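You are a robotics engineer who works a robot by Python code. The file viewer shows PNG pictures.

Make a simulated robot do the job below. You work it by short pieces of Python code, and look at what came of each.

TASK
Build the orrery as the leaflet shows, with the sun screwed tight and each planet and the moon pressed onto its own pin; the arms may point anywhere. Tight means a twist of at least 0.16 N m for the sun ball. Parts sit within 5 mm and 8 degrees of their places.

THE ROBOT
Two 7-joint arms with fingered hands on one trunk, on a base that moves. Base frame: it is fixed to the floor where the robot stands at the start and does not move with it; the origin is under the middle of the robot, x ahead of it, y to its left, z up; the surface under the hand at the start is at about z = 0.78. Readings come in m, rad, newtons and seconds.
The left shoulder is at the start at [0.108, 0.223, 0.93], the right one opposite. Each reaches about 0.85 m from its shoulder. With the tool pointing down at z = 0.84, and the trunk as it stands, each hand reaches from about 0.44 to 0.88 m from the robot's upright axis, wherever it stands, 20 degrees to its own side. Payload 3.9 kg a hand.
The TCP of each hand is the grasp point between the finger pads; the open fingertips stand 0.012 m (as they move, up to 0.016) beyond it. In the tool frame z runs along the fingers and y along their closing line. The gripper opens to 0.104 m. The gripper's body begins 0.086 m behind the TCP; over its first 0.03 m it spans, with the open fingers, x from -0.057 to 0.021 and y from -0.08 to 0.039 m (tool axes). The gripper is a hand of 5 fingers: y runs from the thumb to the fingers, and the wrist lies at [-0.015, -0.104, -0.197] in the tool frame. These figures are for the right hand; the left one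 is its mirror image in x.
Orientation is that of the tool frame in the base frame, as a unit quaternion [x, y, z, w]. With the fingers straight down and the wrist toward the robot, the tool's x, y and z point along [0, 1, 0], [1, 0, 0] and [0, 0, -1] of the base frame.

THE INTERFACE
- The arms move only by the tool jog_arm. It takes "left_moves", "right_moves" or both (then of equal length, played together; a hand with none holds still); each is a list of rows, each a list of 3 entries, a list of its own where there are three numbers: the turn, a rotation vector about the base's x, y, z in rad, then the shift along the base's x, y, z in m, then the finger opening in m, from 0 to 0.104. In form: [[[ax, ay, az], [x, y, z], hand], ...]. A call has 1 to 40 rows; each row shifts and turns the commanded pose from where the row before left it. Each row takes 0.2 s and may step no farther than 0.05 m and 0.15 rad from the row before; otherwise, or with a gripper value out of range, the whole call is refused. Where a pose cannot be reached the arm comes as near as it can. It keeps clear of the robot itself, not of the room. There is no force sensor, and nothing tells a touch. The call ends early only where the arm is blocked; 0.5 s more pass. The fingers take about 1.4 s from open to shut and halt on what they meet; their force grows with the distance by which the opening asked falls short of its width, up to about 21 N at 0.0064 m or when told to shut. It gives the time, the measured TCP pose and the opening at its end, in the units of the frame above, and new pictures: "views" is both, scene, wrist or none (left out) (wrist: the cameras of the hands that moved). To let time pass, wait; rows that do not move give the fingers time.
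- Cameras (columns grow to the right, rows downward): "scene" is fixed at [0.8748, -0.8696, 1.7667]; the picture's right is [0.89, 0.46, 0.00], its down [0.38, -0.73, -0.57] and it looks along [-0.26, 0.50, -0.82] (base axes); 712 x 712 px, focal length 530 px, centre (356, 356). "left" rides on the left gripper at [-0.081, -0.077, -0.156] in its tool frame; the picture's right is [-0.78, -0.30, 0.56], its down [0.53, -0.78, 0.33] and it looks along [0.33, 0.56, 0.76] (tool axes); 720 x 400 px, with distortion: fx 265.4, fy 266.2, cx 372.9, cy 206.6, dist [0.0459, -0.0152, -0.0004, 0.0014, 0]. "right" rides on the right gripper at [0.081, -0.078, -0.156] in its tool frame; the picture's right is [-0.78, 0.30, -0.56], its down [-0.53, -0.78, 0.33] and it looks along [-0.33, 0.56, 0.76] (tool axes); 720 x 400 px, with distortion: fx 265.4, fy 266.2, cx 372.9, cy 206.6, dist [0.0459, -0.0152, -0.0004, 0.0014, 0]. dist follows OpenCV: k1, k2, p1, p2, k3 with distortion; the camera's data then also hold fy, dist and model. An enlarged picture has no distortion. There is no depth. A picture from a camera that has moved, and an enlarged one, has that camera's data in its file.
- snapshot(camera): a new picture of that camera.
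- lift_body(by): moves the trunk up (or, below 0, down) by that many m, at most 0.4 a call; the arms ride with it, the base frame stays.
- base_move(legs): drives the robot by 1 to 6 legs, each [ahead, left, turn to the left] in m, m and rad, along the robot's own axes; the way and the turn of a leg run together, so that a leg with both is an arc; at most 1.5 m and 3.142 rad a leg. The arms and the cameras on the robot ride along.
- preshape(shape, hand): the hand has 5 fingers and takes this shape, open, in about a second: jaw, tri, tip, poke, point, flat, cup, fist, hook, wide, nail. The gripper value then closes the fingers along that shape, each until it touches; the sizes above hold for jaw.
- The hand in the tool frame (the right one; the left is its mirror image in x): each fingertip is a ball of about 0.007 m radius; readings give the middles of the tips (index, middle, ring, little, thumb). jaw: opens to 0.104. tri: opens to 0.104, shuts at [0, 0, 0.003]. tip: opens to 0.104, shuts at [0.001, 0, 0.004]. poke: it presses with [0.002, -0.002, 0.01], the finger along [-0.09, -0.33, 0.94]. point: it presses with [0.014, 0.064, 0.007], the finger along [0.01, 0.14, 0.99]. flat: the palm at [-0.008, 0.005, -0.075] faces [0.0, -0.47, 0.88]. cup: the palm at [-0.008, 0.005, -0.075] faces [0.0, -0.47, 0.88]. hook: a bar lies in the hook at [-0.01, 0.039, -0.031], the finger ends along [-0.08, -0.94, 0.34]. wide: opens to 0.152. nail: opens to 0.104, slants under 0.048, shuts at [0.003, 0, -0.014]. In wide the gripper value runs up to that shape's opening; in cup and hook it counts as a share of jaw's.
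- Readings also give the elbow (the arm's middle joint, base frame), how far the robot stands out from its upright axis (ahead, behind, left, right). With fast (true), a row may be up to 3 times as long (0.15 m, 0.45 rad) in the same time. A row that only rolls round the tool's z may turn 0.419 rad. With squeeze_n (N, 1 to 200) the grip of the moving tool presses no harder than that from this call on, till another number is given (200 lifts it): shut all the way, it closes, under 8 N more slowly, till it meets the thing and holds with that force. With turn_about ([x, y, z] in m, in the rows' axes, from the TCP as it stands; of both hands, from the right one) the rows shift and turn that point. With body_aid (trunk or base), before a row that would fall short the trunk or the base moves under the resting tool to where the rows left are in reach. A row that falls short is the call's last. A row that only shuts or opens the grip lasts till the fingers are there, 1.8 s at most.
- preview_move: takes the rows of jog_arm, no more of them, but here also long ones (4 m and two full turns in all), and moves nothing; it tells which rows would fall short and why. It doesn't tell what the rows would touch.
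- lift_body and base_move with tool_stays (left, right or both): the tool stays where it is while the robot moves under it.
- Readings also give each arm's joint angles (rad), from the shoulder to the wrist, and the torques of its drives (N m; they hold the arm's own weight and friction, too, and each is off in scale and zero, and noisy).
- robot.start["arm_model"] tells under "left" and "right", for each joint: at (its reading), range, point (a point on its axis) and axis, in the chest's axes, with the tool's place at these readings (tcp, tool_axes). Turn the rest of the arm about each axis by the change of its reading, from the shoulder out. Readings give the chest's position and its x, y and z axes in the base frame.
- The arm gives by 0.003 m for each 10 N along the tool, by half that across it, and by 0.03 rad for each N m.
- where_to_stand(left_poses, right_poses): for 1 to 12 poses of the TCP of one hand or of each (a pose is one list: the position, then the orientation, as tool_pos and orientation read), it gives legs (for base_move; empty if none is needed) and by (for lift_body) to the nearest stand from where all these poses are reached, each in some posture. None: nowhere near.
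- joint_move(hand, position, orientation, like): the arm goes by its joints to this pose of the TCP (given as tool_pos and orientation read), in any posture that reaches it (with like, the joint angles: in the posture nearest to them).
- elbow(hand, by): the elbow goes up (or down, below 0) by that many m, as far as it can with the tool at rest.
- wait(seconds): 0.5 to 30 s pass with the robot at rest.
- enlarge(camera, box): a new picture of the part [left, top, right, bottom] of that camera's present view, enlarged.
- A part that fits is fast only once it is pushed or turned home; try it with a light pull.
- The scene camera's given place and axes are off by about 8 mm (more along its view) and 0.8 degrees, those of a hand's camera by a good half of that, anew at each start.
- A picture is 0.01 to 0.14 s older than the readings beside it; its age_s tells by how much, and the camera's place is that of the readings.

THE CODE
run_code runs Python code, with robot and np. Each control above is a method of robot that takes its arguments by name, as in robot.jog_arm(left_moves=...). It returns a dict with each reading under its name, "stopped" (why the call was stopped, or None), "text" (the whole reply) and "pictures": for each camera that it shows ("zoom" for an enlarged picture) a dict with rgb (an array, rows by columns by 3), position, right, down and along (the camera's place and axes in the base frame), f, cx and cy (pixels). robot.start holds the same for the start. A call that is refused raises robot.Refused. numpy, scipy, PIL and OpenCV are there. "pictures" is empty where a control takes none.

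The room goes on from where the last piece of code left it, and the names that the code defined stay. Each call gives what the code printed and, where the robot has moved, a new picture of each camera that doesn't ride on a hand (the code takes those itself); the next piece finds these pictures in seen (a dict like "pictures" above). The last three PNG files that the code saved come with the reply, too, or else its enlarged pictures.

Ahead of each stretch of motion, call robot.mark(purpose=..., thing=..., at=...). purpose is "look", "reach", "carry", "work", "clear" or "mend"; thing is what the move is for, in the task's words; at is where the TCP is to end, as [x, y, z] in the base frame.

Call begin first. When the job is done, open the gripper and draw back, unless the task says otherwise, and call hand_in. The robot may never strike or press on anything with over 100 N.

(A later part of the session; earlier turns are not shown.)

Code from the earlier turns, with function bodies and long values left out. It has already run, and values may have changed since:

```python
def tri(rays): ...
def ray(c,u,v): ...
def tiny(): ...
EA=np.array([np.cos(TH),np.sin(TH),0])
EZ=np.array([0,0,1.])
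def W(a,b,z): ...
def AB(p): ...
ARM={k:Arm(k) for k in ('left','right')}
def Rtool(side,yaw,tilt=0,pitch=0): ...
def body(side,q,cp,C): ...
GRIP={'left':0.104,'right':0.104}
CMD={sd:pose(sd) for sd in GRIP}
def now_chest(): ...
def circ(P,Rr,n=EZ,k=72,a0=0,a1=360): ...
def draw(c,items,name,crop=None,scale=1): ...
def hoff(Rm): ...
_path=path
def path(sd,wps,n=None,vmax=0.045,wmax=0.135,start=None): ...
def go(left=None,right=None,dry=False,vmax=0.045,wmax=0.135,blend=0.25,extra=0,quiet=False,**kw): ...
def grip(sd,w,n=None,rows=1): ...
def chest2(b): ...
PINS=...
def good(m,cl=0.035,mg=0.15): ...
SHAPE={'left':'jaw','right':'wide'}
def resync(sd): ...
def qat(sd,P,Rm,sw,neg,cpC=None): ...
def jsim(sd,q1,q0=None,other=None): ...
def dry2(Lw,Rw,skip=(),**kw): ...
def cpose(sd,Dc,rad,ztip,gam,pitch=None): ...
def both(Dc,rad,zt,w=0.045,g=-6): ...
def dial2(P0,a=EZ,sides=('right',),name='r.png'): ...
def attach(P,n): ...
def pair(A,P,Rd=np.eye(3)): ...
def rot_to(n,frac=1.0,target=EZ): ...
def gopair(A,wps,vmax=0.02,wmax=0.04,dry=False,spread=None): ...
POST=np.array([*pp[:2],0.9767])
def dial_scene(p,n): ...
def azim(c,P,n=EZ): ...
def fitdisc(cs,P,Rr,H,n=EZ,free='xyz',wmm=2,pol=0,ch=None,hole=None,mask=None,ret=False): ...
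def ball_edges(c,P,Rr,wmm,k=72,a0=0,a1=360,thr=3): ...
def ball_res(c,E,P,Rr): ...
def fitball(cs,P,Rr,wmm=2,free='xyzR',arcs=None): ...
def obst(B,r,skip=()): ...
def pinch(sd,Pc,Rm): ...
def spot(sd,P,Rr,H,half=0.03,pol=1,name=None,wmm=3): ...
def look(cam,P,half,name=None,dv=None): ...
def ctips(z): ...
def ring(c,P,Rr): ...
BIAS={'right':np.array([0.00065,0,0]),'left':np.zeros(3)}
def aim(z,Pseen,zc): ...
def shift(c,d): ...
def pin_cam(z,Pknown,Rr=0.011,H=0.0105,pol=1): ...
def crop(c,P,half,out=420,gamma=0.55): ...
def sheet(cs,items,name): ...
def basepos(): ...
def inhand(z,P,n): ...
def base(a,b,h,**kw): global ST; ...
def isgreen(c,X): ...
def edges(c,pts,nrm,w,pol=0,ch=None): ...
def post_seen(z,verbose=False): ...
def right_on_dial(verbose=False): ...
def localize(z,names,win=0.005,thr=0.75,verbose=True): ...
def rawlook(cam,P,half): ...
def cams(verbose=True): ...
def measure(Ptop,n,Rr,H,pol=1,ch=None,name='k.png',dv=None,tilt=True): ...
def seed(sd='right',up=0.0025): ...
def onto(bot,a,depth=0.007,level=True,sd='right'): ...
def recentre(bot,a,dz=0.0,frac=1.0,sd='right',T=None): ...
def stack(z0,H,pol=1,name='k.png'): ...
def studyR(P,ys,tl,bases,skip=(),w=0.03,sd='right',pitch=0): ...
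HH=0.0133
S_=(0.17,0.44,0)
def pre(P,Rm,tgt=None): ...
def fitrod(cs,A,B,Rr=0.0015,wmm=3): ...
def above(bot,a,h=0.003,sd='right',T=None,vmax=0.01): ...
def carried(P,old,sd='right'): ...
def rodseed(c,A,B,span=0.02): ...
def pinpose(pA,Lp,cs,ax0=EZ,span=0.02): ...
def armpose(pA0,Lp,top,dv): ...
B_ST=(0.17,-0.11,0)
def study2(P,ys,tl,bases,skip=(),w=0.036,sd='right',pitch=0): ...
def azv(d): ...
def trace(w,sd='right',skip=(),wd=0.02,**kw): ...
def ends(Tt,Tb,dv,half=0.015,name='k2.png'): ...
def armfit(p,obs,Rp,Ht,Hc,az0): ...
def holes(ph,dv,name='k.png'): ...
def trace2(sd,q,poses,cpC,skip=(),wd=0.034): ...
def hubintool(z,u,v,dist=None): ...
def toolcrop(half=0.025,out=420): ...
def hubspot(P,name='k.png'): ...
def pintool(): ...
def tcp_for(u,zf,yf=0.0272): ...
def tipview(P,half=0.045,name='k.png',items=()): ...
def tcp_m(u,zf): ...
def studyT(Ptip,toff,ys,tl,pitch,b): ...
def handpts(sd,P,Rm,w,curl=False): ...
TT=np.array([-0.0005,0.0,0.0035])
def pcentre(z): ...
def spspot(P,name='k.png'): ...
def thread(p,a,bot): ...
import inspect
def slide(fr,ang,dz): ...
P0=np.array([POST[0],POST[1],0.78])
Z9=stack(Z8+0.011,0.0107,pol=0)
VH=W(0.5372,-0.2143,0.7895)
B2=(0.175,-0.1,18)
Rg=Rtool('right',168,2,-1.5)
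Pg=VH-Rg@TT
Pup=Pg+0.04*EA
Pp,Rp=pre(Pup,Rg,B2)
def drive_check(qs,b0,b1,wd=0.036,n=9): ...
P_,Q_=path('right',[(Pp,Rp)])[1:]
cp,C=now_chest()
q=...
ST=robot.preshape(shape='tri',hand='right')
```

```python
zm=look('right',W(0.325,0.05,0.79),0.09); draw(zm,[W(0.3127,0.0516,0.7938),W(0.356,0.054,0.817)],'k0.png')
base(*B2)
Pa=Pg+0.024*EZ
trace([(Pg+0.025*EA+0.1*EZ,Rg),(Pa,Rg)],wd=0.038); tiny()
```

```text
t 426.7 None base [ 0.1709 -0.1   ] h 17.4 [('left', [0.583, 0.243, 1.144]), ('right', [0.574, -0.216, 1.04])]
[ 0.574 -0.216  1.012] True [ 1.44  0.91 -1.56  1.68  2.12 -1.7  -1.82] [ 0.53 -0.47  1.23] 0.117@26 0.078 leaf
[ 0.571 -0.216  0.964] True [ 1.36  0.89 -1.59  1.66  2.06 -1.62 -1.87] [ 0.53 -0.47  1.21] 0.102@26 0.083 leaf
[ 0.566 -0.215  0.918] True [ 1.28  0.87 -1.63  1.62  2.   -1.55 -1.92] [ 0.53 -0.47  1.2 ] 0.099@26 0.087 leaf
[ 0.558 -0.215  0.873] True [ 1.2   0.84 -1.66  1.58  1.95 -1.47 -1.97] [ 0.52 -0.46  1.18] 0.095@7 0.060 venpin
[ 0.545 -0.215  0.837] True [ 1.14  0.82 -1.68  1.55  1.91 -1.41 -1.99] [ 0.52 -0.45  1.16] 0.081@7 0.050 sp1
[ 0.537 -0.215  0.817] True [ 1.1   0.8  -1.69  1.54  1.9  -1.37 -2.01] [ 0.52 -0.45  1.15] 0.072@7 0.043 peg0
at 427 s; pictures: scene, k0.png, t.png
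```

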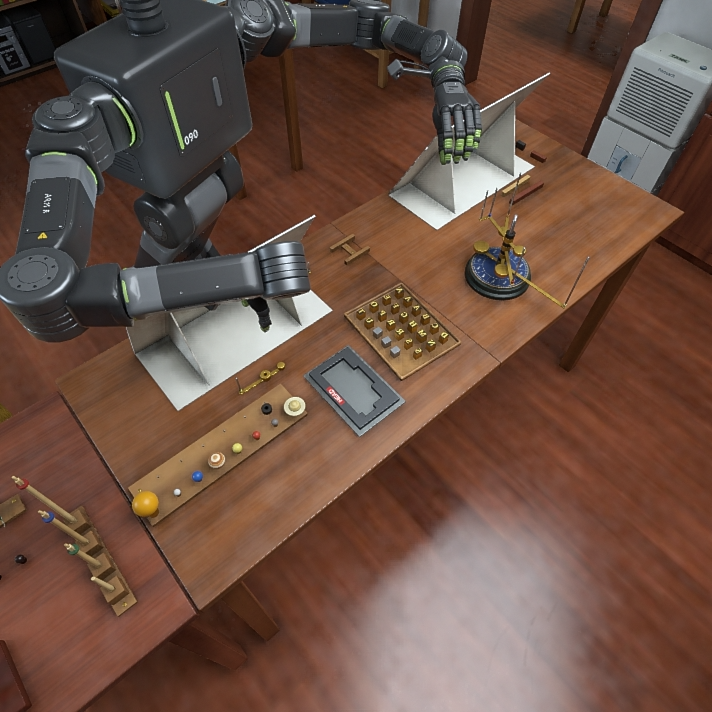

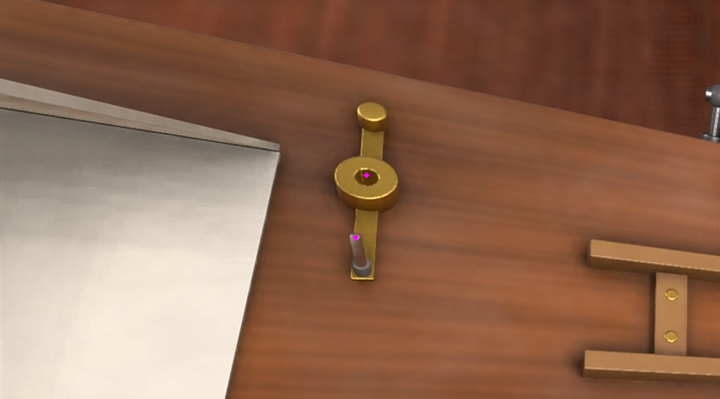

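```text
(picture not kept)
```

```python
go(right=[(Pg+0.025*EA+0.1*EZ,Rg,0.042),(Pa+0.01*EZ,Rg,0.038),(Pa,Rg,0.038)],blend=0)
p,z=hubspot(W(0.5372,-0.2143,0.7938)); tiny()
```

```text
t 428.8
 right [ 0.5377 -0.2187  0.8166] w 0.0394 err mm [ 0.5 -4.  -0.4] deg [ 0.1  0.  -0.1] el [ 0.52 -0.46  1.15] cl 0.073 q [ 1.11  0.82 -1.69  1.55  1.89 -1.37 -2.  ]
hub [ 0.538  -0.2148  0.7938] off x -2.29 y -1.07 z -18.86 mm res 0.15 tips z [0.8134 0.8123]
at 429 s; pictures: scene, k.png, t.png
```

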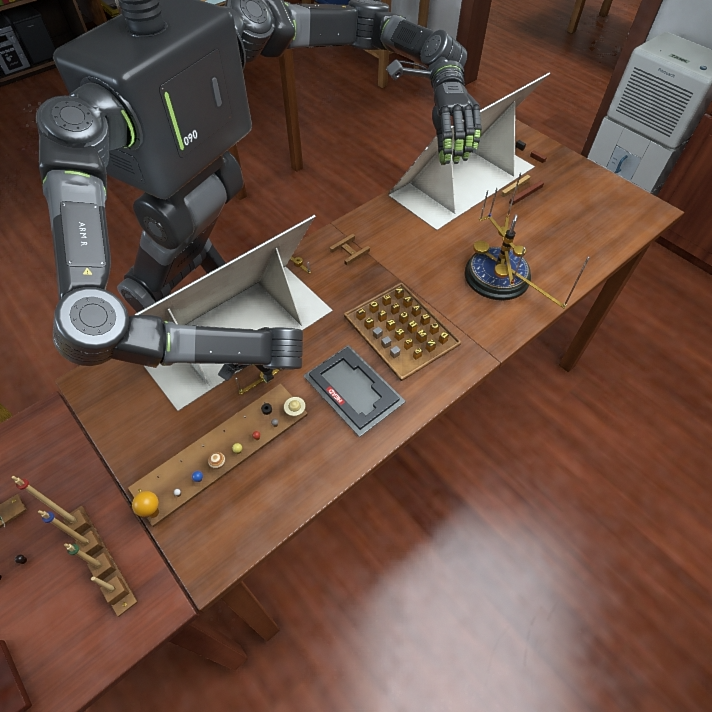

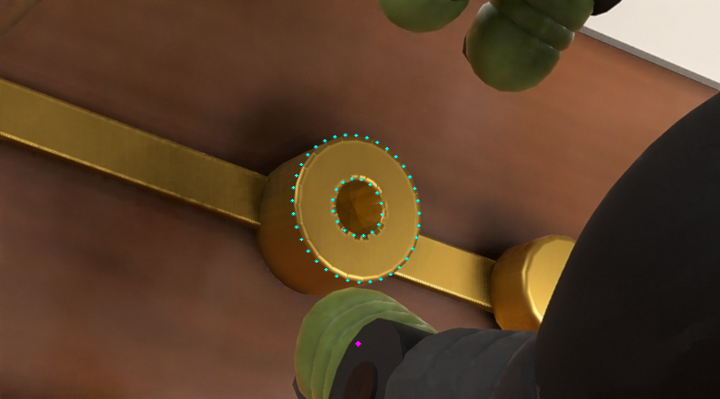

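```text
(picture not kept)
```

```python
Pn=aim(z,p,0.7900); Pn[:2]=CMD['right'][0][:2]+0.75*(Pn-CMD['right'][0])[:2]
go(right=[(Pn+0.008*EZ,Rg,0.036),(Pn,Rg,0.036)],vmax=0.012,blend=0)
p,z=hubspot(p); print(ctips(z).round(4)); tiny()
```

```text
t 429.7
 right [ 0.5392 -0.2176  0.794 ] w 0.0368 err mm [ 0.8 -4.4  0.1] deg [0.1 0.  0. ] el [ 0.52 -0.45  1.14] cl 0.061 q [ 1.06  0.78 -1.69  1.48  1.88 -1.35 -2.04]
hub [ 0.5379 -0.2144  0.7938] off x -1.28 y 0.60 z 4.06 mm res 0.12 tips z [0.7906 0.79  ]
[[ 0.3931 -0.3952  0.7906]
 [ 0.4038 -0.3801  0.7897]
 [ 0.4406 -0.3839  0.8487]
 [ 0.4492 -0.3746  0.8533]
 [ 0.4391 -0.4147  0.79  ]]
at 430 s; pictures: scene, k.png, t.png
```

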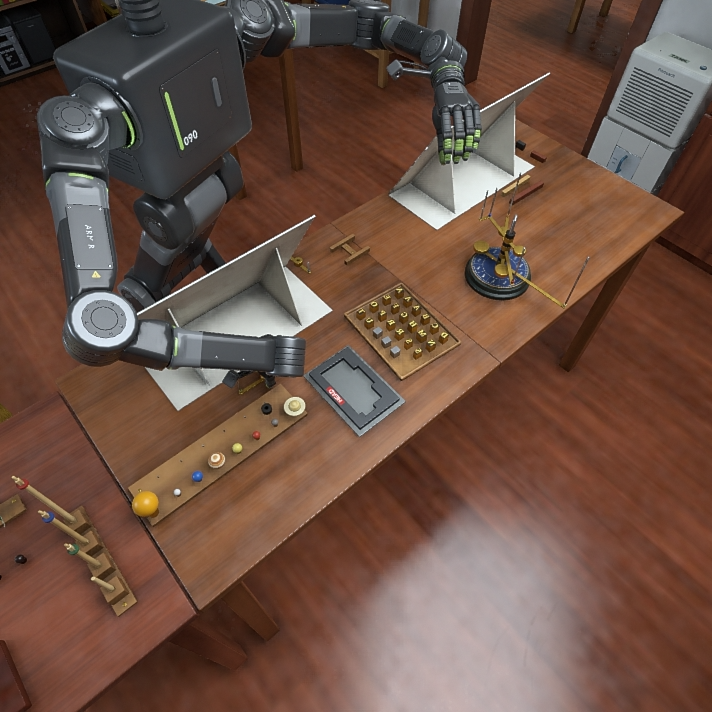

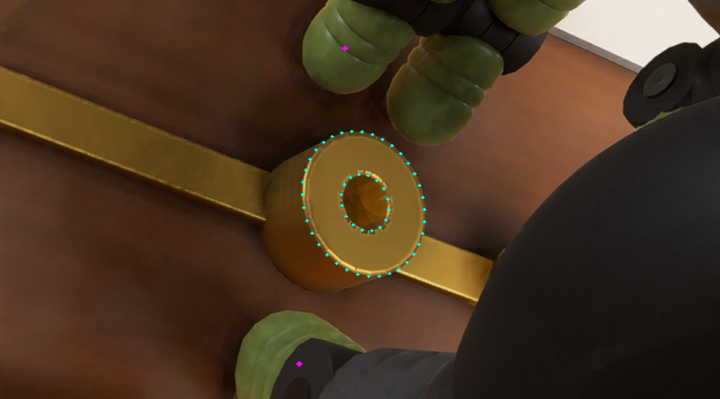

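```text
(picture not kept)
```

```python
hx,hy=hoff(Rg); Pn=CMD['right'][0]-0.0011*hx+0.0004*hy-0.0002*EZ
go(right=[(Pn,Rg,0.031)],blend=0)
grip('right',0.0,12)
p,z=hubspot(p); t_=ctips(z); print('sep',np.linalg.norm((t_[0]+t_[1])/2-t_[4])); print(t_.round(4)); tiny()
```

```text
t 430.4
 right [ 0.5398 -0.2148  0.7944] w 0.0319 err mm [ 1.6 -2.8  0.7] deg [0.1 0.  0.1] el [ 0.52 -0.45  1.14] cl 0.060 q [ 1.06  0.78 -1.69  1.48  1.88 -1.35 -2.04]
t 431.9
 right [ 0.54   -0.2151  0.7944] w 0.0132 err mm [ 1.8 -3.1  0.7] deg [0.1 0.  0.1] el [ 0.52 -0.45  1.14] cl 0.060 q [ 1.06  0.78 -1.69  1.48  1.88 -1.35 -2.04]
hub [ 0.5392 -0.2141  0.7938] off x 0.29 y -0.48 z 3.01 mm res 0.10 tips z [0.7896 0.7901]
sep 0.0289088654222195
[[ 0.4041 -0.4004  0.7896]
 [ 0.4144 -0.3854  0.7908]
 [ 0.4418 -0.3823  0.853 ]
 [ 0.4502 -0.374   0.8584]
 [ 0.4332 -0.4091  0.7901]]
at 432 s; pictures: scene, k.png, t.png
```

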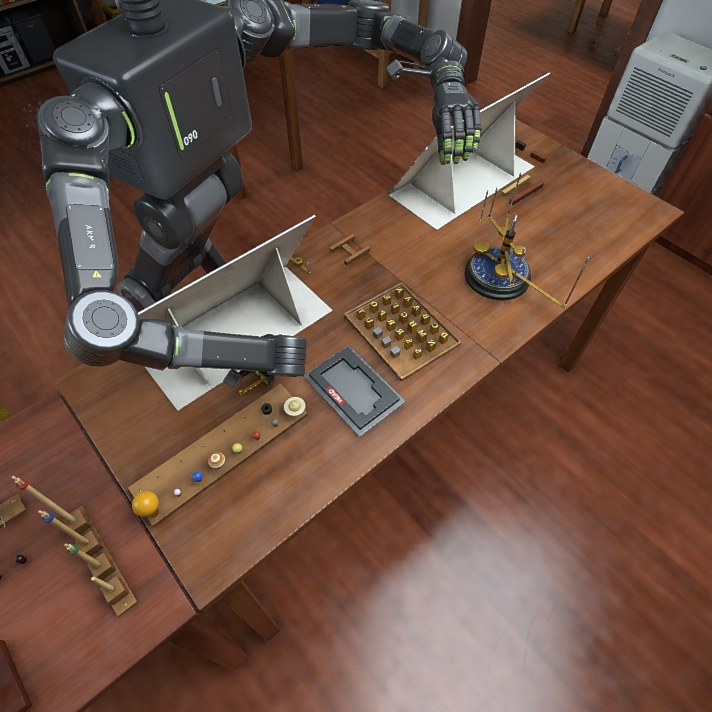

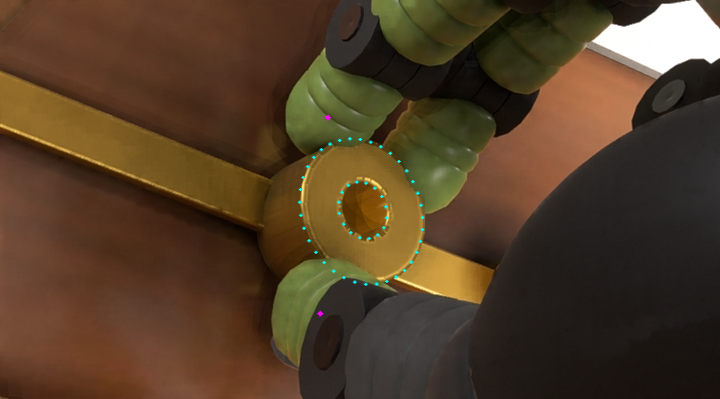

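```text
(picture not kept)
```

```python
robot.mark(purpose='carry',thing='Venus arm',at=(POST+0.02*EZ).tolist())
del PINS['venpin']
p0=p.copy(); T0=z['tool'][0].copy(); P=CMD['right'][0]
go(right=[(P+0.005*EZ,Rg,0.0),(P+0.016*EZ,Rg,0.0)],vmax=0.006,blend=0)
z=look('right',p0+0.016*EZ,0.03); p,z=hubspot(p0+(z['tool'][0]-T0)); t_=ctips(z); print('sep',np.linalg.norm((t_[0]+t_[1])/2-t_[4]))
old=CMD['right']; off=old[1].T@(p-old[0]); print(off)
Rn=Rtool('right',42,2,-1.5); Pt=POST+(0.0138+0.03)*EZ-Rn@off
Pp,Rp=pre(Pt,Rn,S_); print(AB(Pp))
Rmid=Rtool('right',150,2,-1.5)
w=[(old[0]+0.03*EA+0.08*EZ,Rg,0.0),(W(0.63,-0.18,0.98),Rtool('right',125,2,-1.5),0.0),(Pp,Rp,0.0)]
trace(w,wd=0.02,vmax=0.035); tiny()
```

```text
t 433.2
 right [ 0.5401 -0.2149  0.8105] w 0.0131 err mm [ 1.9 -2.9  0.8] deg [0.1 0.  0.1] el [ 0.52 -0.45  1.15] cl 0.067 q [ 1.09  0.8  -1.68  1.52  1.88 -1.37 -2.01]
hub [ 0.5379 -0.2131  0.8096] off x -0.12 y -0.39 z 3.01 mm res 0.08 tips z [0.8061 0.806 ]
sep 0.028460279338052855
[0.0011 0.0001 0.0002]
[0.6676 0.0142 1.0206]
[ 0.546 -0.213  0.833] True [ 1.12  0.81 -1.66  1.54  1.9  -1.41 -1.99] [ 0.52 -0.45  1.16] 0.076@7 0.053 peg0
[ 0.559 -0.214  0.869] True [ 1.19  0.83 -1.64  1.56  1.94 -1.48 -1.97] [ 0.52 -0.46  1.17] 0.091@7 0.067 ring
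[ 0.571 -0.211  0.896] True [ 1.23  0.84 -1.62  1.56  1.98 -1.52 -1.93] [ 0.53 -0.46  1.18] 0.101@7 0.082 ring
[ 0.583 -0.206  0.918] True [ 1.26  0.87 -1.59  1.57  2.03 -1.49 -1.83] [ 0.53 -0.47  1.19] 0.109@6 0.096 Bsaturn
[ 0.594 -0.2    0.938] True [ 1.29  0.89 -1.56  1.57  2.07 -1.46 -1.72] [ 0.52 -0.47  1.2 ] 0.115@6 0.110 Bsaturn
[ 0.606 -0.194  0.955] True [ 1.31  0.92 -1.54  1.57  2.09 -1.42 -1.61] [ 0.52 -0.48  1.21] 0.120@6 0.124 leaf
[ 0.617 -0.187  0.969] True [ 1.33  0.93 -1.52  1.57  2.11 -1.37 -1.5 ] [ 0.52 -0.48  1.21] 0.125@6 0.135 leaf
[ 0.629 -0.181  0.979] True [ 1.34  0.95 -1.51  1.57  2.11 -1.3  -1.38] [ 0.52 -0.49  1.22] 0.128@6 0.147 Bsaturn
[ 0.639 -0.172  0.987] True [ 1.36  0.96 -1.51  1.59  2.1  -1.23 -1.26] [ 0.52 -0.49  1.22] 0.131@6 0.155 Bsaturn
[ 0.648 -0.157  0.995] True [ 1.37  0.96 -1.52  1.61  2.07 -1.14 -1.11] [ 0.52 -0.49  1.22] 0.134@6 0.166 Bsaturn
[ 0.654 -0.138  1.001] True [ 1.4   0.94 -1.53  1.64  2.01 -1.05 -0.93] [ 0.52 -0.48  1.23] 0.136@6 0.166 leaf
[ 0.659 -0.115  1.008] True [ 1.43  0.92 -1.56  1.68  1.93 -0.95 -0.72] [ 0.53 -0.48  1.23] 0.139@6 0.163 leaf
[ 0.663 -0.089  1.013] True [ 1.47  0.88 -1.6   1.71  1.81 -0.86 -0.47] [ 0.53 -0.47  1.24] 0.143@6 0.161 leaf
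[ 0.665 -0.06   1.017] True [ 1.52  0.82 -1.65  1.73  1.66 -0.8  -0.18] [ 0.54 -0.45  1.25] 0.149@6 0.158 leaf
[ 0.667 -0.028  1.019] True [ 1.56  0.74 -1.7   1.74  1.49 -0.76  0.14] [ 0.55 -0.42  1.26] 0.155@27 0.156 leaf
[ 0.667 -0.001  1.02 ] True [ 1.58  0.66 -1.73  1.74  1.34 -0.77  0.4 ] [ 0.56 -0.4   1.26] 0.152@27 0.154 leaf
[0.668 0.014 1.021] True [ 1.59  0.61 -1.73  1.72  1.26 -0.79  0.54] [ 0.57 -0.38  1.26] 0.151@27 0.152 leaf
at 433 s; pictures: scene, k.png, t.png
```

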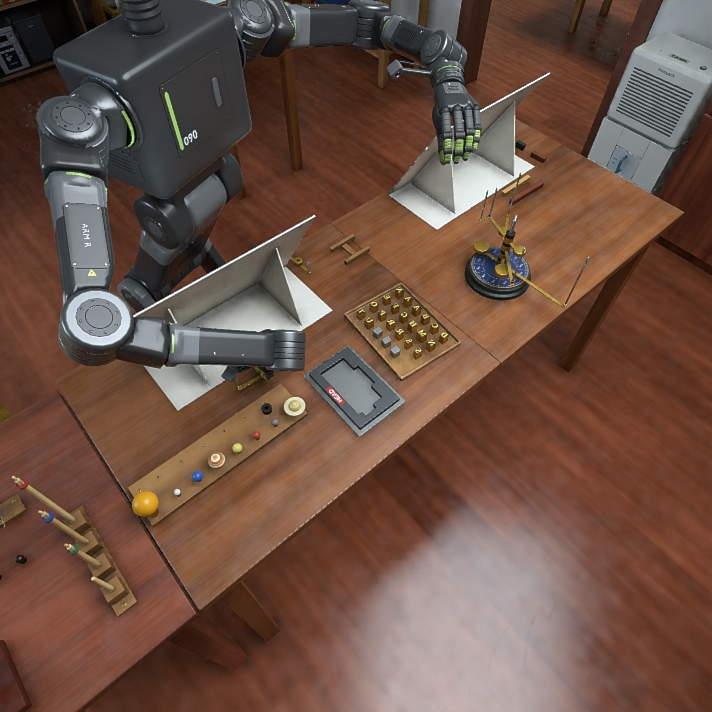

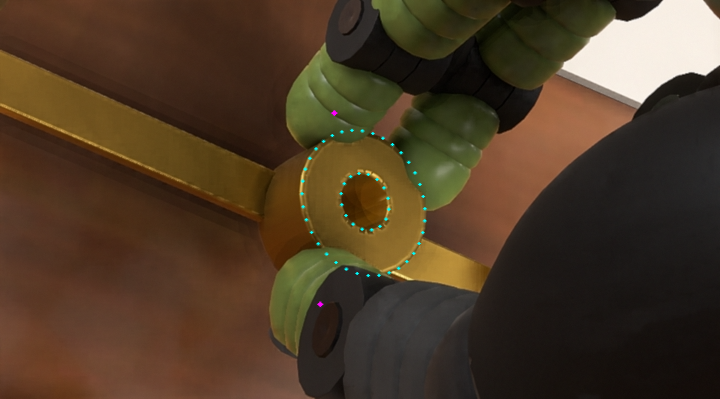

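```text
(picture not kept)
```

```python
go(right=w,vmax=0.035,blend=0)
drive_check({sd:np.array(ST[sd+'_joint angles']) for sd in ('right','left')},(0.171,-0.1,17.4),S_,wd=0.014,n=7)
base(*S_)
dv=cams(); ph=CMD['right'][0]+CMD['right'][1]@off
c1,c2=holes(ph,dv); tiny()
```

```text
t 437.8
 right [0.6676 0.0114 1.022 ] w 0.0119 err mm [-0.  -2.7  1.4] deg [-0.2  0.   0.1] el [ 0.57 -0.39  1.26] cl 0.152 q [ 1.59  0.62 -1.72  1.74  1.26 -0.81  0.54]
right [0.67 0.01 1.03] hand 0.155 leaf arm 0.154 leaf | left [0.58 0.24 1.15] hand 0.153 leaf arm 0.143 leaf
right [0.67 0.07 1.03] hand 0.159 leaf arm 0.157 leaf | left [0.6  0.31 1.15] hand 0.153 leaf arm 0.136 leaf
right [0.67 0.14 1.03] hand 0.173 Mpin arm 0.160 leaf | left [0.61 0.37 1.15] hand 0.147 Opin arm 0.132 leaf
right [0.68 0.2  1.03] hand 0.122 Mpin arm 0.160 leaf | left [0.63 0.44 1.15] hand 0.146 Epin arm 0.127 leaf
right [0.68 0.27 1.03] hand 0.080 Mpin arm 0.128 Mpin | left [0.64 0.51 1.15] hand 0.148 Jpin arm 0.122 leaf
right [0.68 0.33 1.03] hand 0.063 post arm 0.109 Mpin | left [0.65 0.57 1.15] hand 0.164 Jpin arm 0.117 leaf
right [0.68 0.39 1.03] hand 0.040 post arm 0.099 post | left [0.66 0.64 1.15] hand 0.174 leaf arm 0.128 leaf
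t 441.7 None base [0.1714 0.4388] h 0.2 [('left', [0.667, 0.64, 1.145]), ('right', [0.677, 0.397, 1.02])]
  right: 6 marks res 0.03 mm dv [-1.3  0.3  0.7 -0.5  0.9 -0.8]
  left: 6 marks res 0.02 mm dv [-0.7  0.4  0.4  0.4  0.4 -1. ]
at 442 s; pictures: scene, k.png, t.png
```

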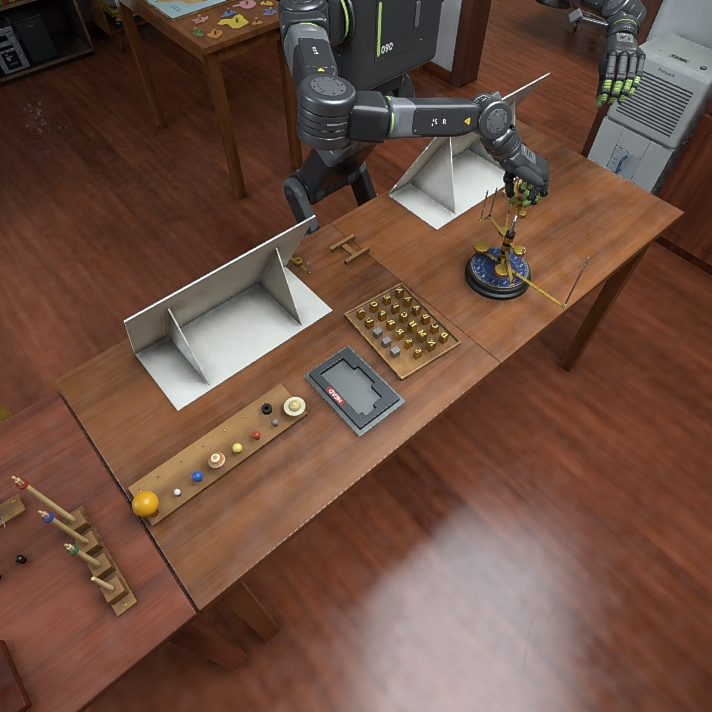

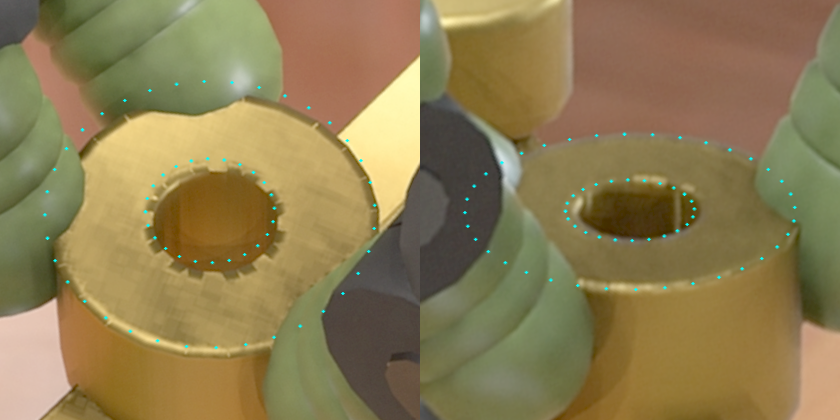

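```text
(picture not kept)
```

```python
ph,e=tri([ray(c1,216,221),ray(c2,219,209.5)]); print(AB(ph),e,AB(ph-POST)*1000)
Tt=ph+0.064*azv(141)+0.0445*EZ; Tb=ph+0.064*azv(141)-0.0037*EZ
csr=look('right',(Tt+Tb)/2,0.06,dv=dv[0]); csl=look('left',(Tt+Tb)/2,0.06,dv=dv[1])
cc=[crop(csr,Tt,0.012,300),crop(csl,Tt,0.012,300),crop(csr,Tb,0.012,300),crop(csl,Tb,0.012,300)]
sheet(cc,[Tt,Tb],'k2.png'); tiny()
```

```text
[0.6757 0.3974 1.0201] [np.float64(0.00016698320165911312), np.float64(0.0001669832016592642)] [-1.6474 -3.7895 43.442 ]
at 442 s; pictures: k2.png, t.png
```

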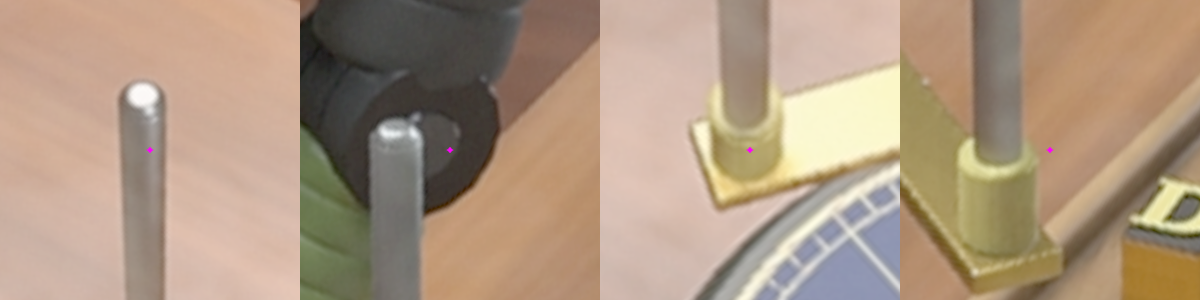

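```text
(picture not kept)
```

```python
Tt,e1=tri([ray(cc[0],143,94),ray(cc[1],96,128)]); Tb,e2=tri([ray(cc[2],145,110),ray(cc[3],98,153)])
ax=(Tt-Tb)/np.linalg.norm(Tt-Tb); print(AB(Tt-ph),AB(Tb-ph),e1,e2,AB(ax),np.linalg.norm((Tb-ph)[:2]),np.linalg.norm(Tt-Tb))
obs=[('t',cc[0],143,94),('t',cc[1],96,128),('c',cc[2],145,110),('c',cc[3],98,153)]
L=np.linalg.norm(Tt-Tb); Rv=np.linalg.norm(Tb-ph+0.0037*EZ)
t_,c_,ax2=armfit(ph,obs,Rv,L-0.0037,-0.0037,138); print(Rv)
```

```text
[-0.0464  0.0427  0.0467] [-0.0465  0.0424 -0.0038] [np.float64(0.0002312464396938523), np.float64(0.00023124643969383698)] [np.float64(0.00032587854517697365), np.float64(0.0003258785451767694)] [0.0027 0.006  1.    ] 0.06293917841449571 0.0504756961543107
  axis [0.003  0.0056 1.    ] az 137.6 res 0.31
0.06293922724343529
at 442 s; pictures: none, as the robot has not moved
```

```python
old=CMD['right']; bot=ph-HH*ax
above(bot,ax,0.003)
ph=carried(ph,old); Tt=carried(Tt,old); Tb=carried(Tb,old)
dv=cams(False); c1,c2=holes(ph,dv); tiny()
```

```text
t 442.9
 right [0.6802 0.3992 0.9923] w 0.0119 err mm [ 1.5 -1.6 -1. ] deg [ 0.1 -0.  -0.1] el [0.46 0.05 1.24] cl 0.147 q [ 1.54  0.6  -1.74  1.71  1.21 -0.77  0.56]
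at 443 s; pictures: scene, k.png, t.png
```

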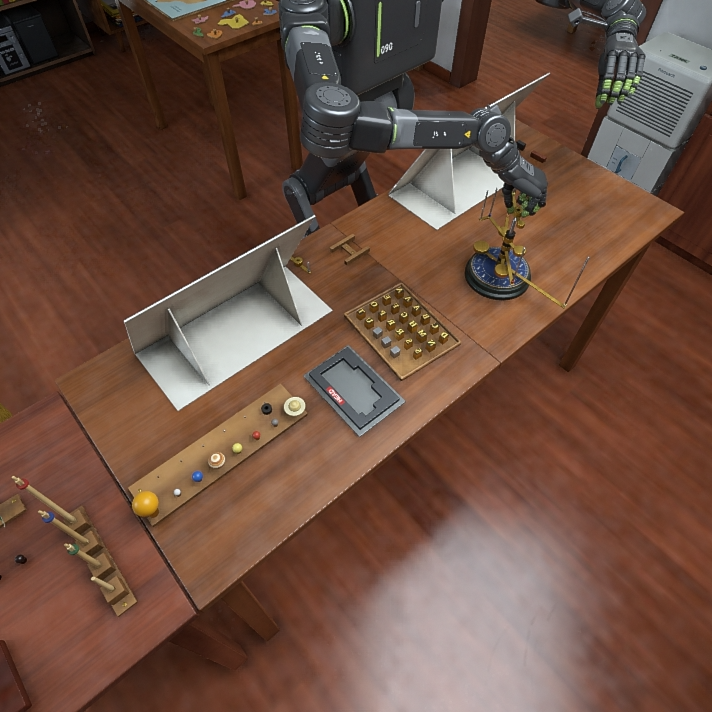

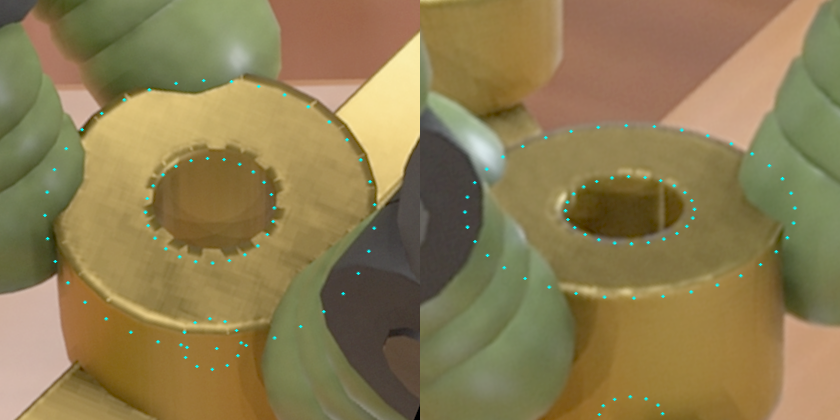

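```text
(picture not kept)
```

```python
ph,e=tri([ray(c1,215,199),ray(c2,204,206)]); bot=ph-HH*EZ; print(AB(ph),e,AB(bot-POST)*1000)
if np.linalg.norm((bot-POST)[:2])<0.002:
    old=CMD['right']; h=bot[2]-POST[2]; b2=bot+0.2*(POST-bot)*[1,1,0]
    go(right=[recentre(b2,EZ,dz=-0.0012),recentre(b2,EZ,dz=-(h+0.009))],vmax=0.005,blend=0)
    ph=carried(ph,old); Tt=carried(Tt,old); Tb=carried(Tb,old)
    dv=cams(False); c1,c2=holes(ph,dv)
tiny()
```

```text
[0.6781 0.4009 0.9929] [np.float64(0.0001234482824029664), np.float64(0.00012344828240319262)] [ 0.7789 -0.3265  2.9368]
t 444.2
 right [0.6778 0.3999 0.9826] w 0.0124 err mm [-0.3 -1.1  1.3] deg [ 0.1 -0.  -0.2] el [0.46 0.05 1.24] cl 0.140 q [ 1.52  0.6  -1.74  1.71  1.18 -0.76  0.57]
at 444 s; pictures: scene, k.png, t.png
```

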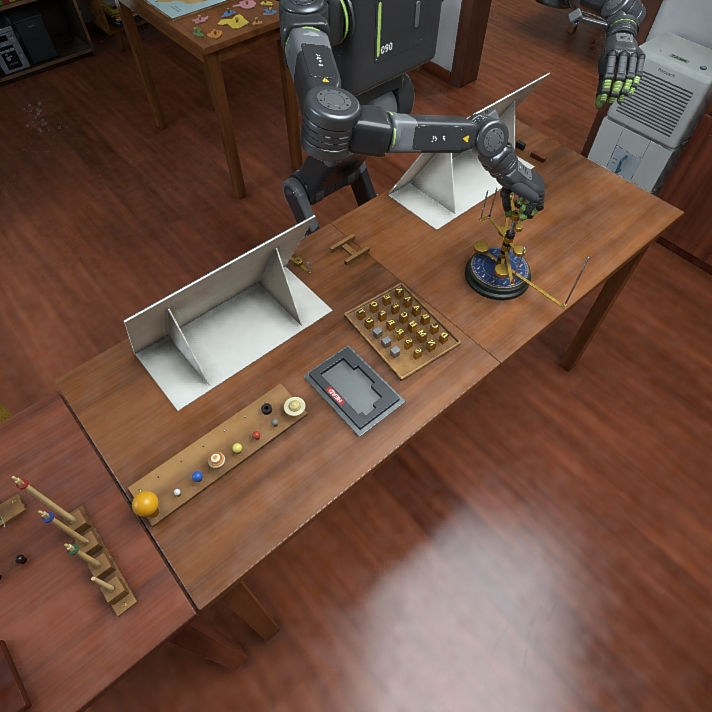

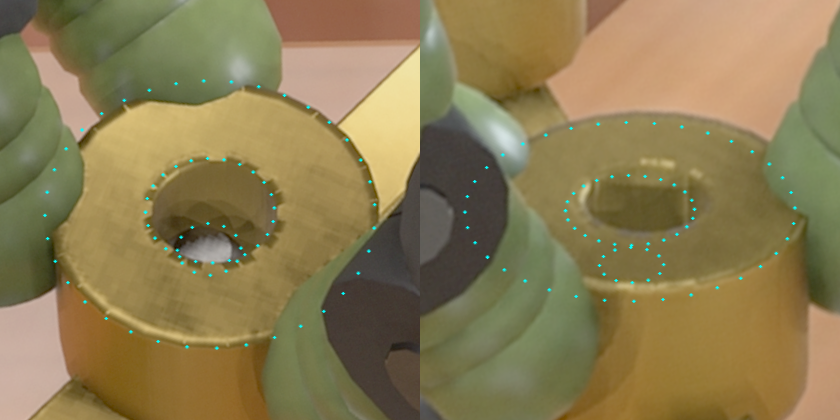

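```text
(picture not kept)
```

```python
ph,e=tri([ray(c1,216,211.5),ray(c2,226,197)]); bot=ph-HH*EZ; print(AB(ph),e,AB(bot-POST)*1000)
if np.linalg.norm((bot-POST)[:2])<0.0013:
    old=CMD['right']; b2=bot+0.25*(POST-bot)*[1,1,0]
    go(right=[recentre(b2,EZ,dz=-0.002),recentre(b2,EZ,dz=-0.018)],vmax=0.005,blend=0)
    ph=carried(ph,old); Tt=carried(Tt,old); Tb=carried(Tb,old)
    dv=cams(False); c1,c2=holes(ph,dv)
tiny()
```

```text
[0.6765 0.4007 0.9821] [np.float64(2.718197675497045e-05), np.float64(2.7181976754990006e-05)] [-0.8598 -0.4564 -7.8947]
t 445.5
 right [0.6779 0.3997 0.9623] w 0.0124 err mm [-0.8 -1.7 -1. ] deg [-0.   0.1 -0.1] el [0.46 0.05 1.23] cl 0.130 q [ 1.48  0.59 -1.75  1.69  1.14 -0.74  0.57]
at 446 s; pictures: scene, k.png, t.png
```

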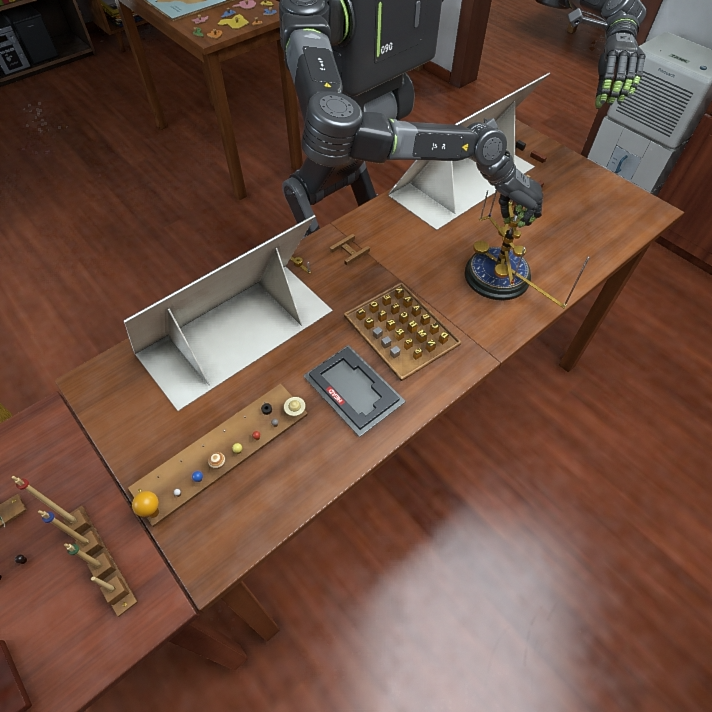

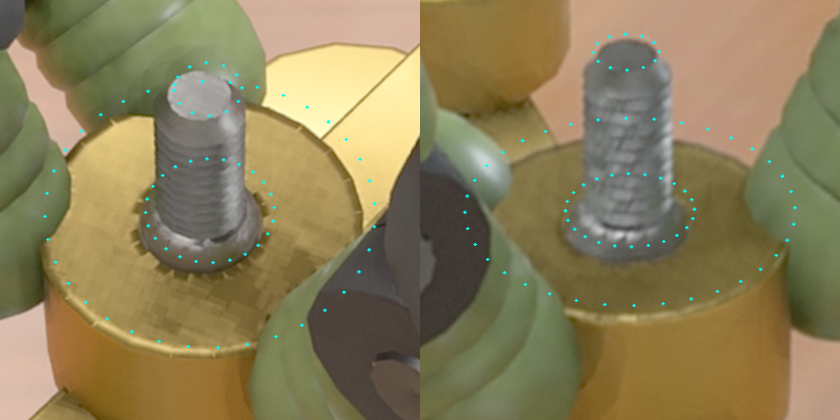

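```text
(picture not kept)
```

```python
ph,e=tri([ray(c1,202,221),ray(c2,205,227)]); print(AB(ph),e,AB(ph-POST)*1000)
pt,Rt=CMD['right']; dz=ph[2]-0.0138-Z9-0.0005; print(dz)
w=[slide(f,-32,dz) for f in (0.25,0.5,0.75,1.0)]
trace(w,skip=('post','stand'),wd=0.028,vmax=0.008)
```

```text
[0.6771 0.4016 0.9629] [np.float64(6.614838005499478e-05), np.float64(6.614838005522207e-05)] [ -0.2001   0.3892 -13.7708]
0.023525205550745276
[0.679 0.401 0.96 ] True [ 1.46  0.57 -1.75  1.7   1.05 -0.77  0.72] [0.46 0.06 1.22] 0.126@8 0.038 Ecw
[0.679 0.401 0.954] True [ 1.44  0.56 -1.74  1.72  0.91 -0.85  0.93] [0.47 0.06 1.22] 0.121@8 0.032 Ecw
[0.679 0.401 0.948] True [ 1.41  0.54 -1.72  1.74  0.8  -0.96  1.12] [0.47 0.07 1.21] 0.115@8 0.026 Ecw
[0.679 0.401 0.942] True [ 1.38  0.51 -1.71  1.75  0.73 -1.06  1.28] [0.47 0.08 1.2 ] 0.110@8 0.020 Ecw
[0.679 0.401 0.94 ] True [ 1.37  0.49 -1.71  1.74  0.7  -1.11  1.34] [0.47 0.08 1.2 ] 0.109@8 0.017 Ecw
at 446 s; pictures: none, as the robot has not moved
```

```python
old=CMD['right']; go(right=w,vmax=0.008,blend=0)
ph2=carried(ph,old); Tt2=carried(Tt,old); Tb2=carried(Tb,old); print(AB(ph2),AB(Tt2))
dv=cams(False)
zs=look('scene',ph2,0.12); zl=look('left',ph2,0.05,dv=dv[1]); zr=look('right',ph2,0.04,dv=dv[0])
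sheet([crop(zs,ph2+0.02*EZ,0.11),crop(zl,ph2,0.045),crop(zr,ph2,0.04)],[circ(ph2,0.011,k=24),Tt2,Tb2],'k.png'); tiny()
```

```text
t 446.9
 right [0.6787 0.3989 0.9416] w 0.0125 err mm [ 0.1 -1.7  1.8] deg [-0.  -0.2 -0.2] el [0.47 0.08 1.2 ] cl 0.108 q [ 1.36  0.5  -1.7   1.76  0.69 -1.12  1.35]
[0.6774 0.4016 0.9394] [0.6611 0.4625 0.9862]
at 447 s; pictures: scene, k.png, t.png
```

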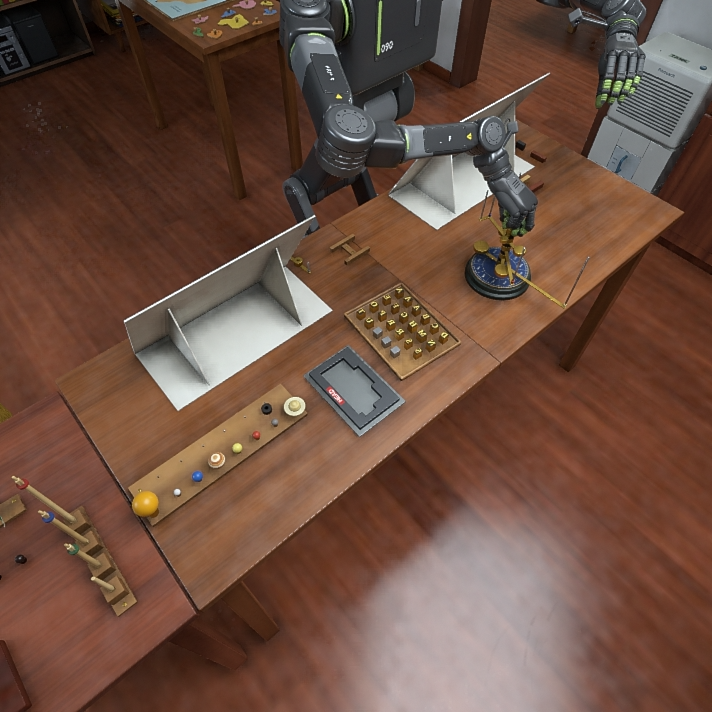

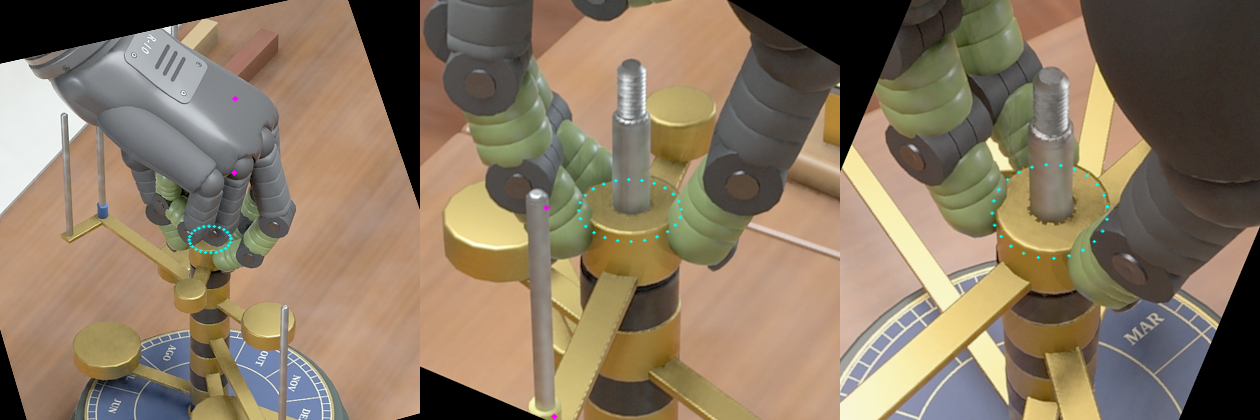

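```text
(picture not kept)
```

```python
P,Rm=CMD['right']; go(right=[(P-0.0013*EZ,Rm,0.0)],blend=0)
Pu=np.array([P[0],P[1],1.012]); robot.mark(purpose='clear',thing='Venus arm',at=Pu.tolist())
grip('right',0.032)
go(right=[(P+0.03*EZ,Rm,0.034),(Pu,Rm,0.036)],vmax=0.03,blend=0)
Z10=stack(Z9+0.0136,HH,pol=0)
PINS['Vpin']=(P0+0.063*azv(105),0.987,0.003); PINS['Vcw']=(P0+0.04*azv(285),0.938,0.009)
S1=PINS['sp1'][0].copy(); S1[2]=0.7986; print(AB(S1),AB(PINS['peg0'][0]))
for tl in (2,):
    study2(S1,(40,50,60,70,80,90,100),tl,[B_ST,B2],skip=('sp1',),w=0.032,pitch=-1.5)
tiny()
```

```text
t 447.1
 right [0.6787 0.3988 0.9414] w 0.0125 err mm [ 0.1 -1.8  2.9] deg [-0.  -0.2 -0.2] el [0.47 0.08 1.2 ] cl 0.108 q [ 1.36  0.5  -1.7   1.76  0.69 -1.12  1.35]
t 448.5
 right [0.6791 0.3977 0.9391] w 0.0339 err mm [ 0.4 -2.9  0.6] deg [-0.1 -0.  -0.2] el [0.47 0.08 1.19] cl 0.107 q [ 1.36  0.5  -1.7   1.75  0.69 -1.12  1.34]
t 449.8
 right [0.679  0.3997 1.0127] w 0.0361 err mm [ 0.4 -0.9  0.7] deg [-0.1 -0.  -0.2] el [0.47 0.07 1.23] cl 0.141 q [ 1.5   0.52 -1.63  1.82  0.85 -1.22  1.29]
top z 0.9384 (expected 0.9387) lateral 0.01 mm res 0.12
[ 0.6105 -0.2632  0.7986] [ 0.5953 -0.2574  0.78  ]
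(0.17, -0.11, 0) | y40 h-1ring cl19 sw37 [[32, 37]] | y50 h-0ring cl30 sw38 [[21, 37]] | y60 h-2ring cl40 sw37 [[5, 36]] | y70 h-2ring cl49 sw33 [[-7, 33]] | y80 h-0ring cl59 sw32 [[-15, 31]] | y90 h3ring cl67 sw33 [[-17, 33]] | y100 h8ring cl73 sw33 [[-15, 32]]
(0.175, -0.1, 18) | y40 h-1ring cl28 sw20 [[4, 20]] | y50 h-0ring cl40 sw21 [[-7, 20]] | y60 h-2ring cl53 sw20 [[-19, 21]] | y70 h-2ring cl61 sw22 [[-33, 21]] | y80 h-0ring cl71 sw21 [[-39, 21]] | y90 h3ring cl83 sw23 [[-43, 23]] | y100 h8ring cl98 sw26 [[-41, 25]]
at 450 s; pictures: scene, k.png, t.png
```

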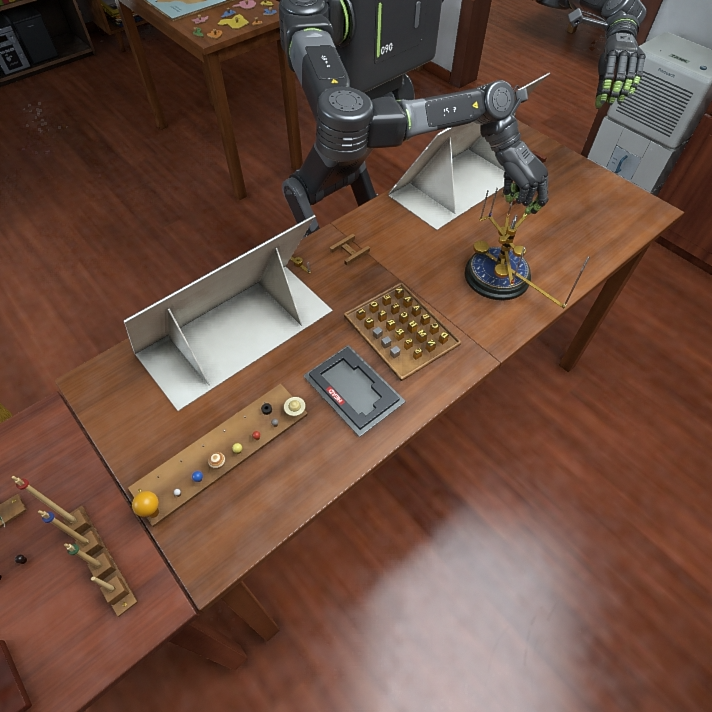

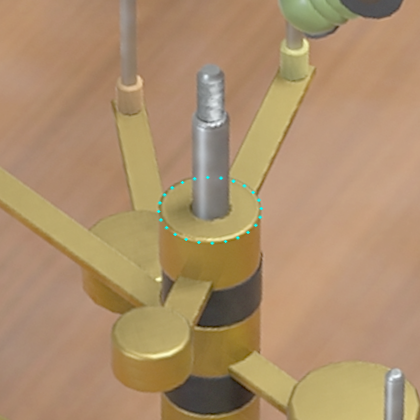

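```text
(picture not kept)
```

```python
Rg=Rtool('right',98,2,-1.5); Pg=S1-Rg@TT
Pup=Pg+0.01*EA; Pup[2]=1.02
Pp,Rp=pre(Pup,Rg,B_ST); print(AB(Pp))
def qend(sd,w,**kw):
    P_,Q_=path(sd,w,**kw)[1:]; q=np.array(ST[sd+'_joint angles']); cp,C=now_chest()
    for p_,R_ in zip(P_,Q_.as_matrix()): q,ok=ARM[sd].ik(C.T@(p_-cp),C.T@R_,q,center=0.0)
    return q
trace([(Pp,Rp)],wd=0.034); q=qend('right',[(Pp,Rp)])
drive_check({'right':q},S_,B_ST,n=5)
trace2('right',q,[(Pup+(Pg-Pup)*s,Rg) for s in np.linspace(0,1,7)],chest2(B_ST),skip=('sp1',),wd=0.031);
```

```text
[0.622  0.2867 1.02  ]
[0.675 0.394 1.012] True [ 1.5   0.56 -1.63  1.83  0.89 -1.14  1.18] [0.47 0.06 1.23] 0.138@8 0.030 post
[0.67  0.384 1.013] True [ 1.5   0.63 -1.64  1.85  0.96 -1.03  1.01] [0.46 0.05 1.24] 0.137@8 0.028 post
[0.665 0.373 1.014] True [ 1.51  0.69 -1.65  1.85  1.06 -0.93  0.8 ] [0.45 0.03 1.24] 0.138@8 0.028 post
[0.66  0.363 1.015] True [ 1.53  0.73 -1.66  1.84  1.2  -0.85  0.57] [0.44 0.02 1.24] 0.141@8 0.031 post
[0.655 0.352 1.015] True [ 1.53  0.77 -1.67  1.81  1.36 -0.8   0.3 ] [0.43 0.01 1.25] 0.144@8 0.037 post
[0.649 0.342 1.016] True [ 1.53  0.8  -1.66  1.78  1.54 -0.79  0.01] [0.42 0.   1.24] 0.144@8 0.045 post
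[0.644 0.331 1.017] True [ 1.51  0.82 -1.63  1.74  1.71 -0.82 -0.26] [ 0.42 -0.    1.24] 0.142@8 0.056 post
[0.639 0.321 1.018] True [ 1.49  0.83 -1.6   1.69  1.85 -0.89 -0.51] [ 0.41 -0.01  1.24] 0.138@8 0.065 post
[0.634 0.31  1.018] True [ 1.47  0.83 -1.56  1.64  1.95 -0.98 -0.72] [ 0.41 -0.01  1.23] 0.134@8 0.074 post
[0.629 0.3   1.019] True [ 1.45  0.83 -1.53  1.59  2.03 -1.09 -0.91] [ 0.41 -0.    1.23] 0.131@8 0.085 post
[0.624 0.291 1.02 ] True [ 1.45  0.82 -1.52  1.55  2.08 -1.17 -1.04] [ 0.42 -0.    1.23] 0.129@8 0.092 Opin
[0.622 0.287 1.02 ] True [ 1.44  0.81 -1.51  1.53  2.1  -1.22 -1.11] [ 0.42 -0.    1.23] 0.128@8 0.096 Opin
right [0.62 0.28 1.02] hand 0.100 Opin arm 0.131 Mpin
right [0.62 0.15 1.02] hand 0.159 leaf arm 0.132 leaf
right [0.62 0.01 1.02] hand 0.156 leaf arm 0.132 leaf
right [ 0.62 -0.13  1.02] hand 0.153 leaf arm 0.132 leaf
right [ 0.62 -0.27  1.02] hand 0.153 leaf arm 0.156 leaf
[ 0.62  -0.263  1.02 ] True [ 1.44  0.81 -1.52  1.54  2.09 -1.21 -1.1 ] sw -2 [ 0.42 -0.55  1.23] 0.151@27 0.151 leaf
[ 0.618 -0.263  0.984] True [ 1.38  0.8  -1.54  1.52  2.07 -1.15 -1.15] sw -1 [ 0.42 -0.55  1.21] 0.122@27 0.123 leaf
[ 0.617 -0.263  0.947] True [ 1.31  0.79 -1.55  1.49  2.05 -1.1  -1.19] sw -1 [ 0.42 -0.55  1.2 ] 0.098@27 0.098 leaf
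[ 0.615 -0.263  0.911] True [ 1.25  0.77 -1.57  1.45  2.04 -1.06 -1.25] sw 0 [ 0.42 -0.54  1.18] 0.081@27 0.080 leaf
[ 0.613 -0.263  0.875] True [ 1.19  0.74 -1.58  1.39  2.03 -1.02 -1.31] sw 0 [ 0.42 -0.54  1.16] 0.072@13 0.052 Bsaturn
[ 0.612 -0.263  0.838] True [ 1.13  0.7  -1.59  1.32  2.03 -0.98 -1.38] sw 1 [ 0.42 -0.53  1.15] 0.054@12 0.021 ring
[ 0.61  -0.263  0.802] True [ 1.06  0.66 -1.58  1.23  2.04 -0.96 -1.45] sw 1 [ 0.42 -0.52  1.13] 0.036@12 0.007 ring
at 450 s; pictures: none, as the robot has not moved
```

```python
robot.mark(purpose='reach',thing='spacer',at=Pg.tolist())
go(right=[(Pp,Rp,0.034)],blend=0)
base(*B_ST)
Pa=Pg+0.026*EZ
go(right=[(Pa+0.03*EZ,Rg,0.031),(Pa,Rg,0.031)],blend=0)
St=S1.copy(); St[2]=0.8008
p,z=spspot(St); tiny()
```

```text
t 452.4
 right [0.6197 0.283  1.021 ] w 0.0353 err mm [-2.3 -3.8  1. ] deg [ 0.2 -0.3 -0.2] el [ 0.41 -0.01  1.22] cl 0.124 q [ 1.44  0.83 -1.49  1.56  2.08 -1.22 -1.09]
t 455.9 None base [ 0.1675 -0.1094] h -0.3 [('left', [0.663, 0.092, 1.144]), ('right', [0.615, -0.262, 1.021])]
t 457.4
 right [ 0.6114 -0.2674  0.8267] w 0.0297 err mm [ 1.2 -4.1 -1.4] deg [ 0.3 -0.1 -0.2] el [ 0.41 -0.52  1.14] cl 0.045 q [ 1.09  0.69 -1.55  1.28  2.02 -0.99 -1.42]
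spacer [ 0.6111 -0.263   0.8008] off x -1.36 y 1.25 z -22.72 mm res 0.03 tips z [0.8238 0.8234 0.8233]
at 457 s; pictures: scene, k.png, t.png
```

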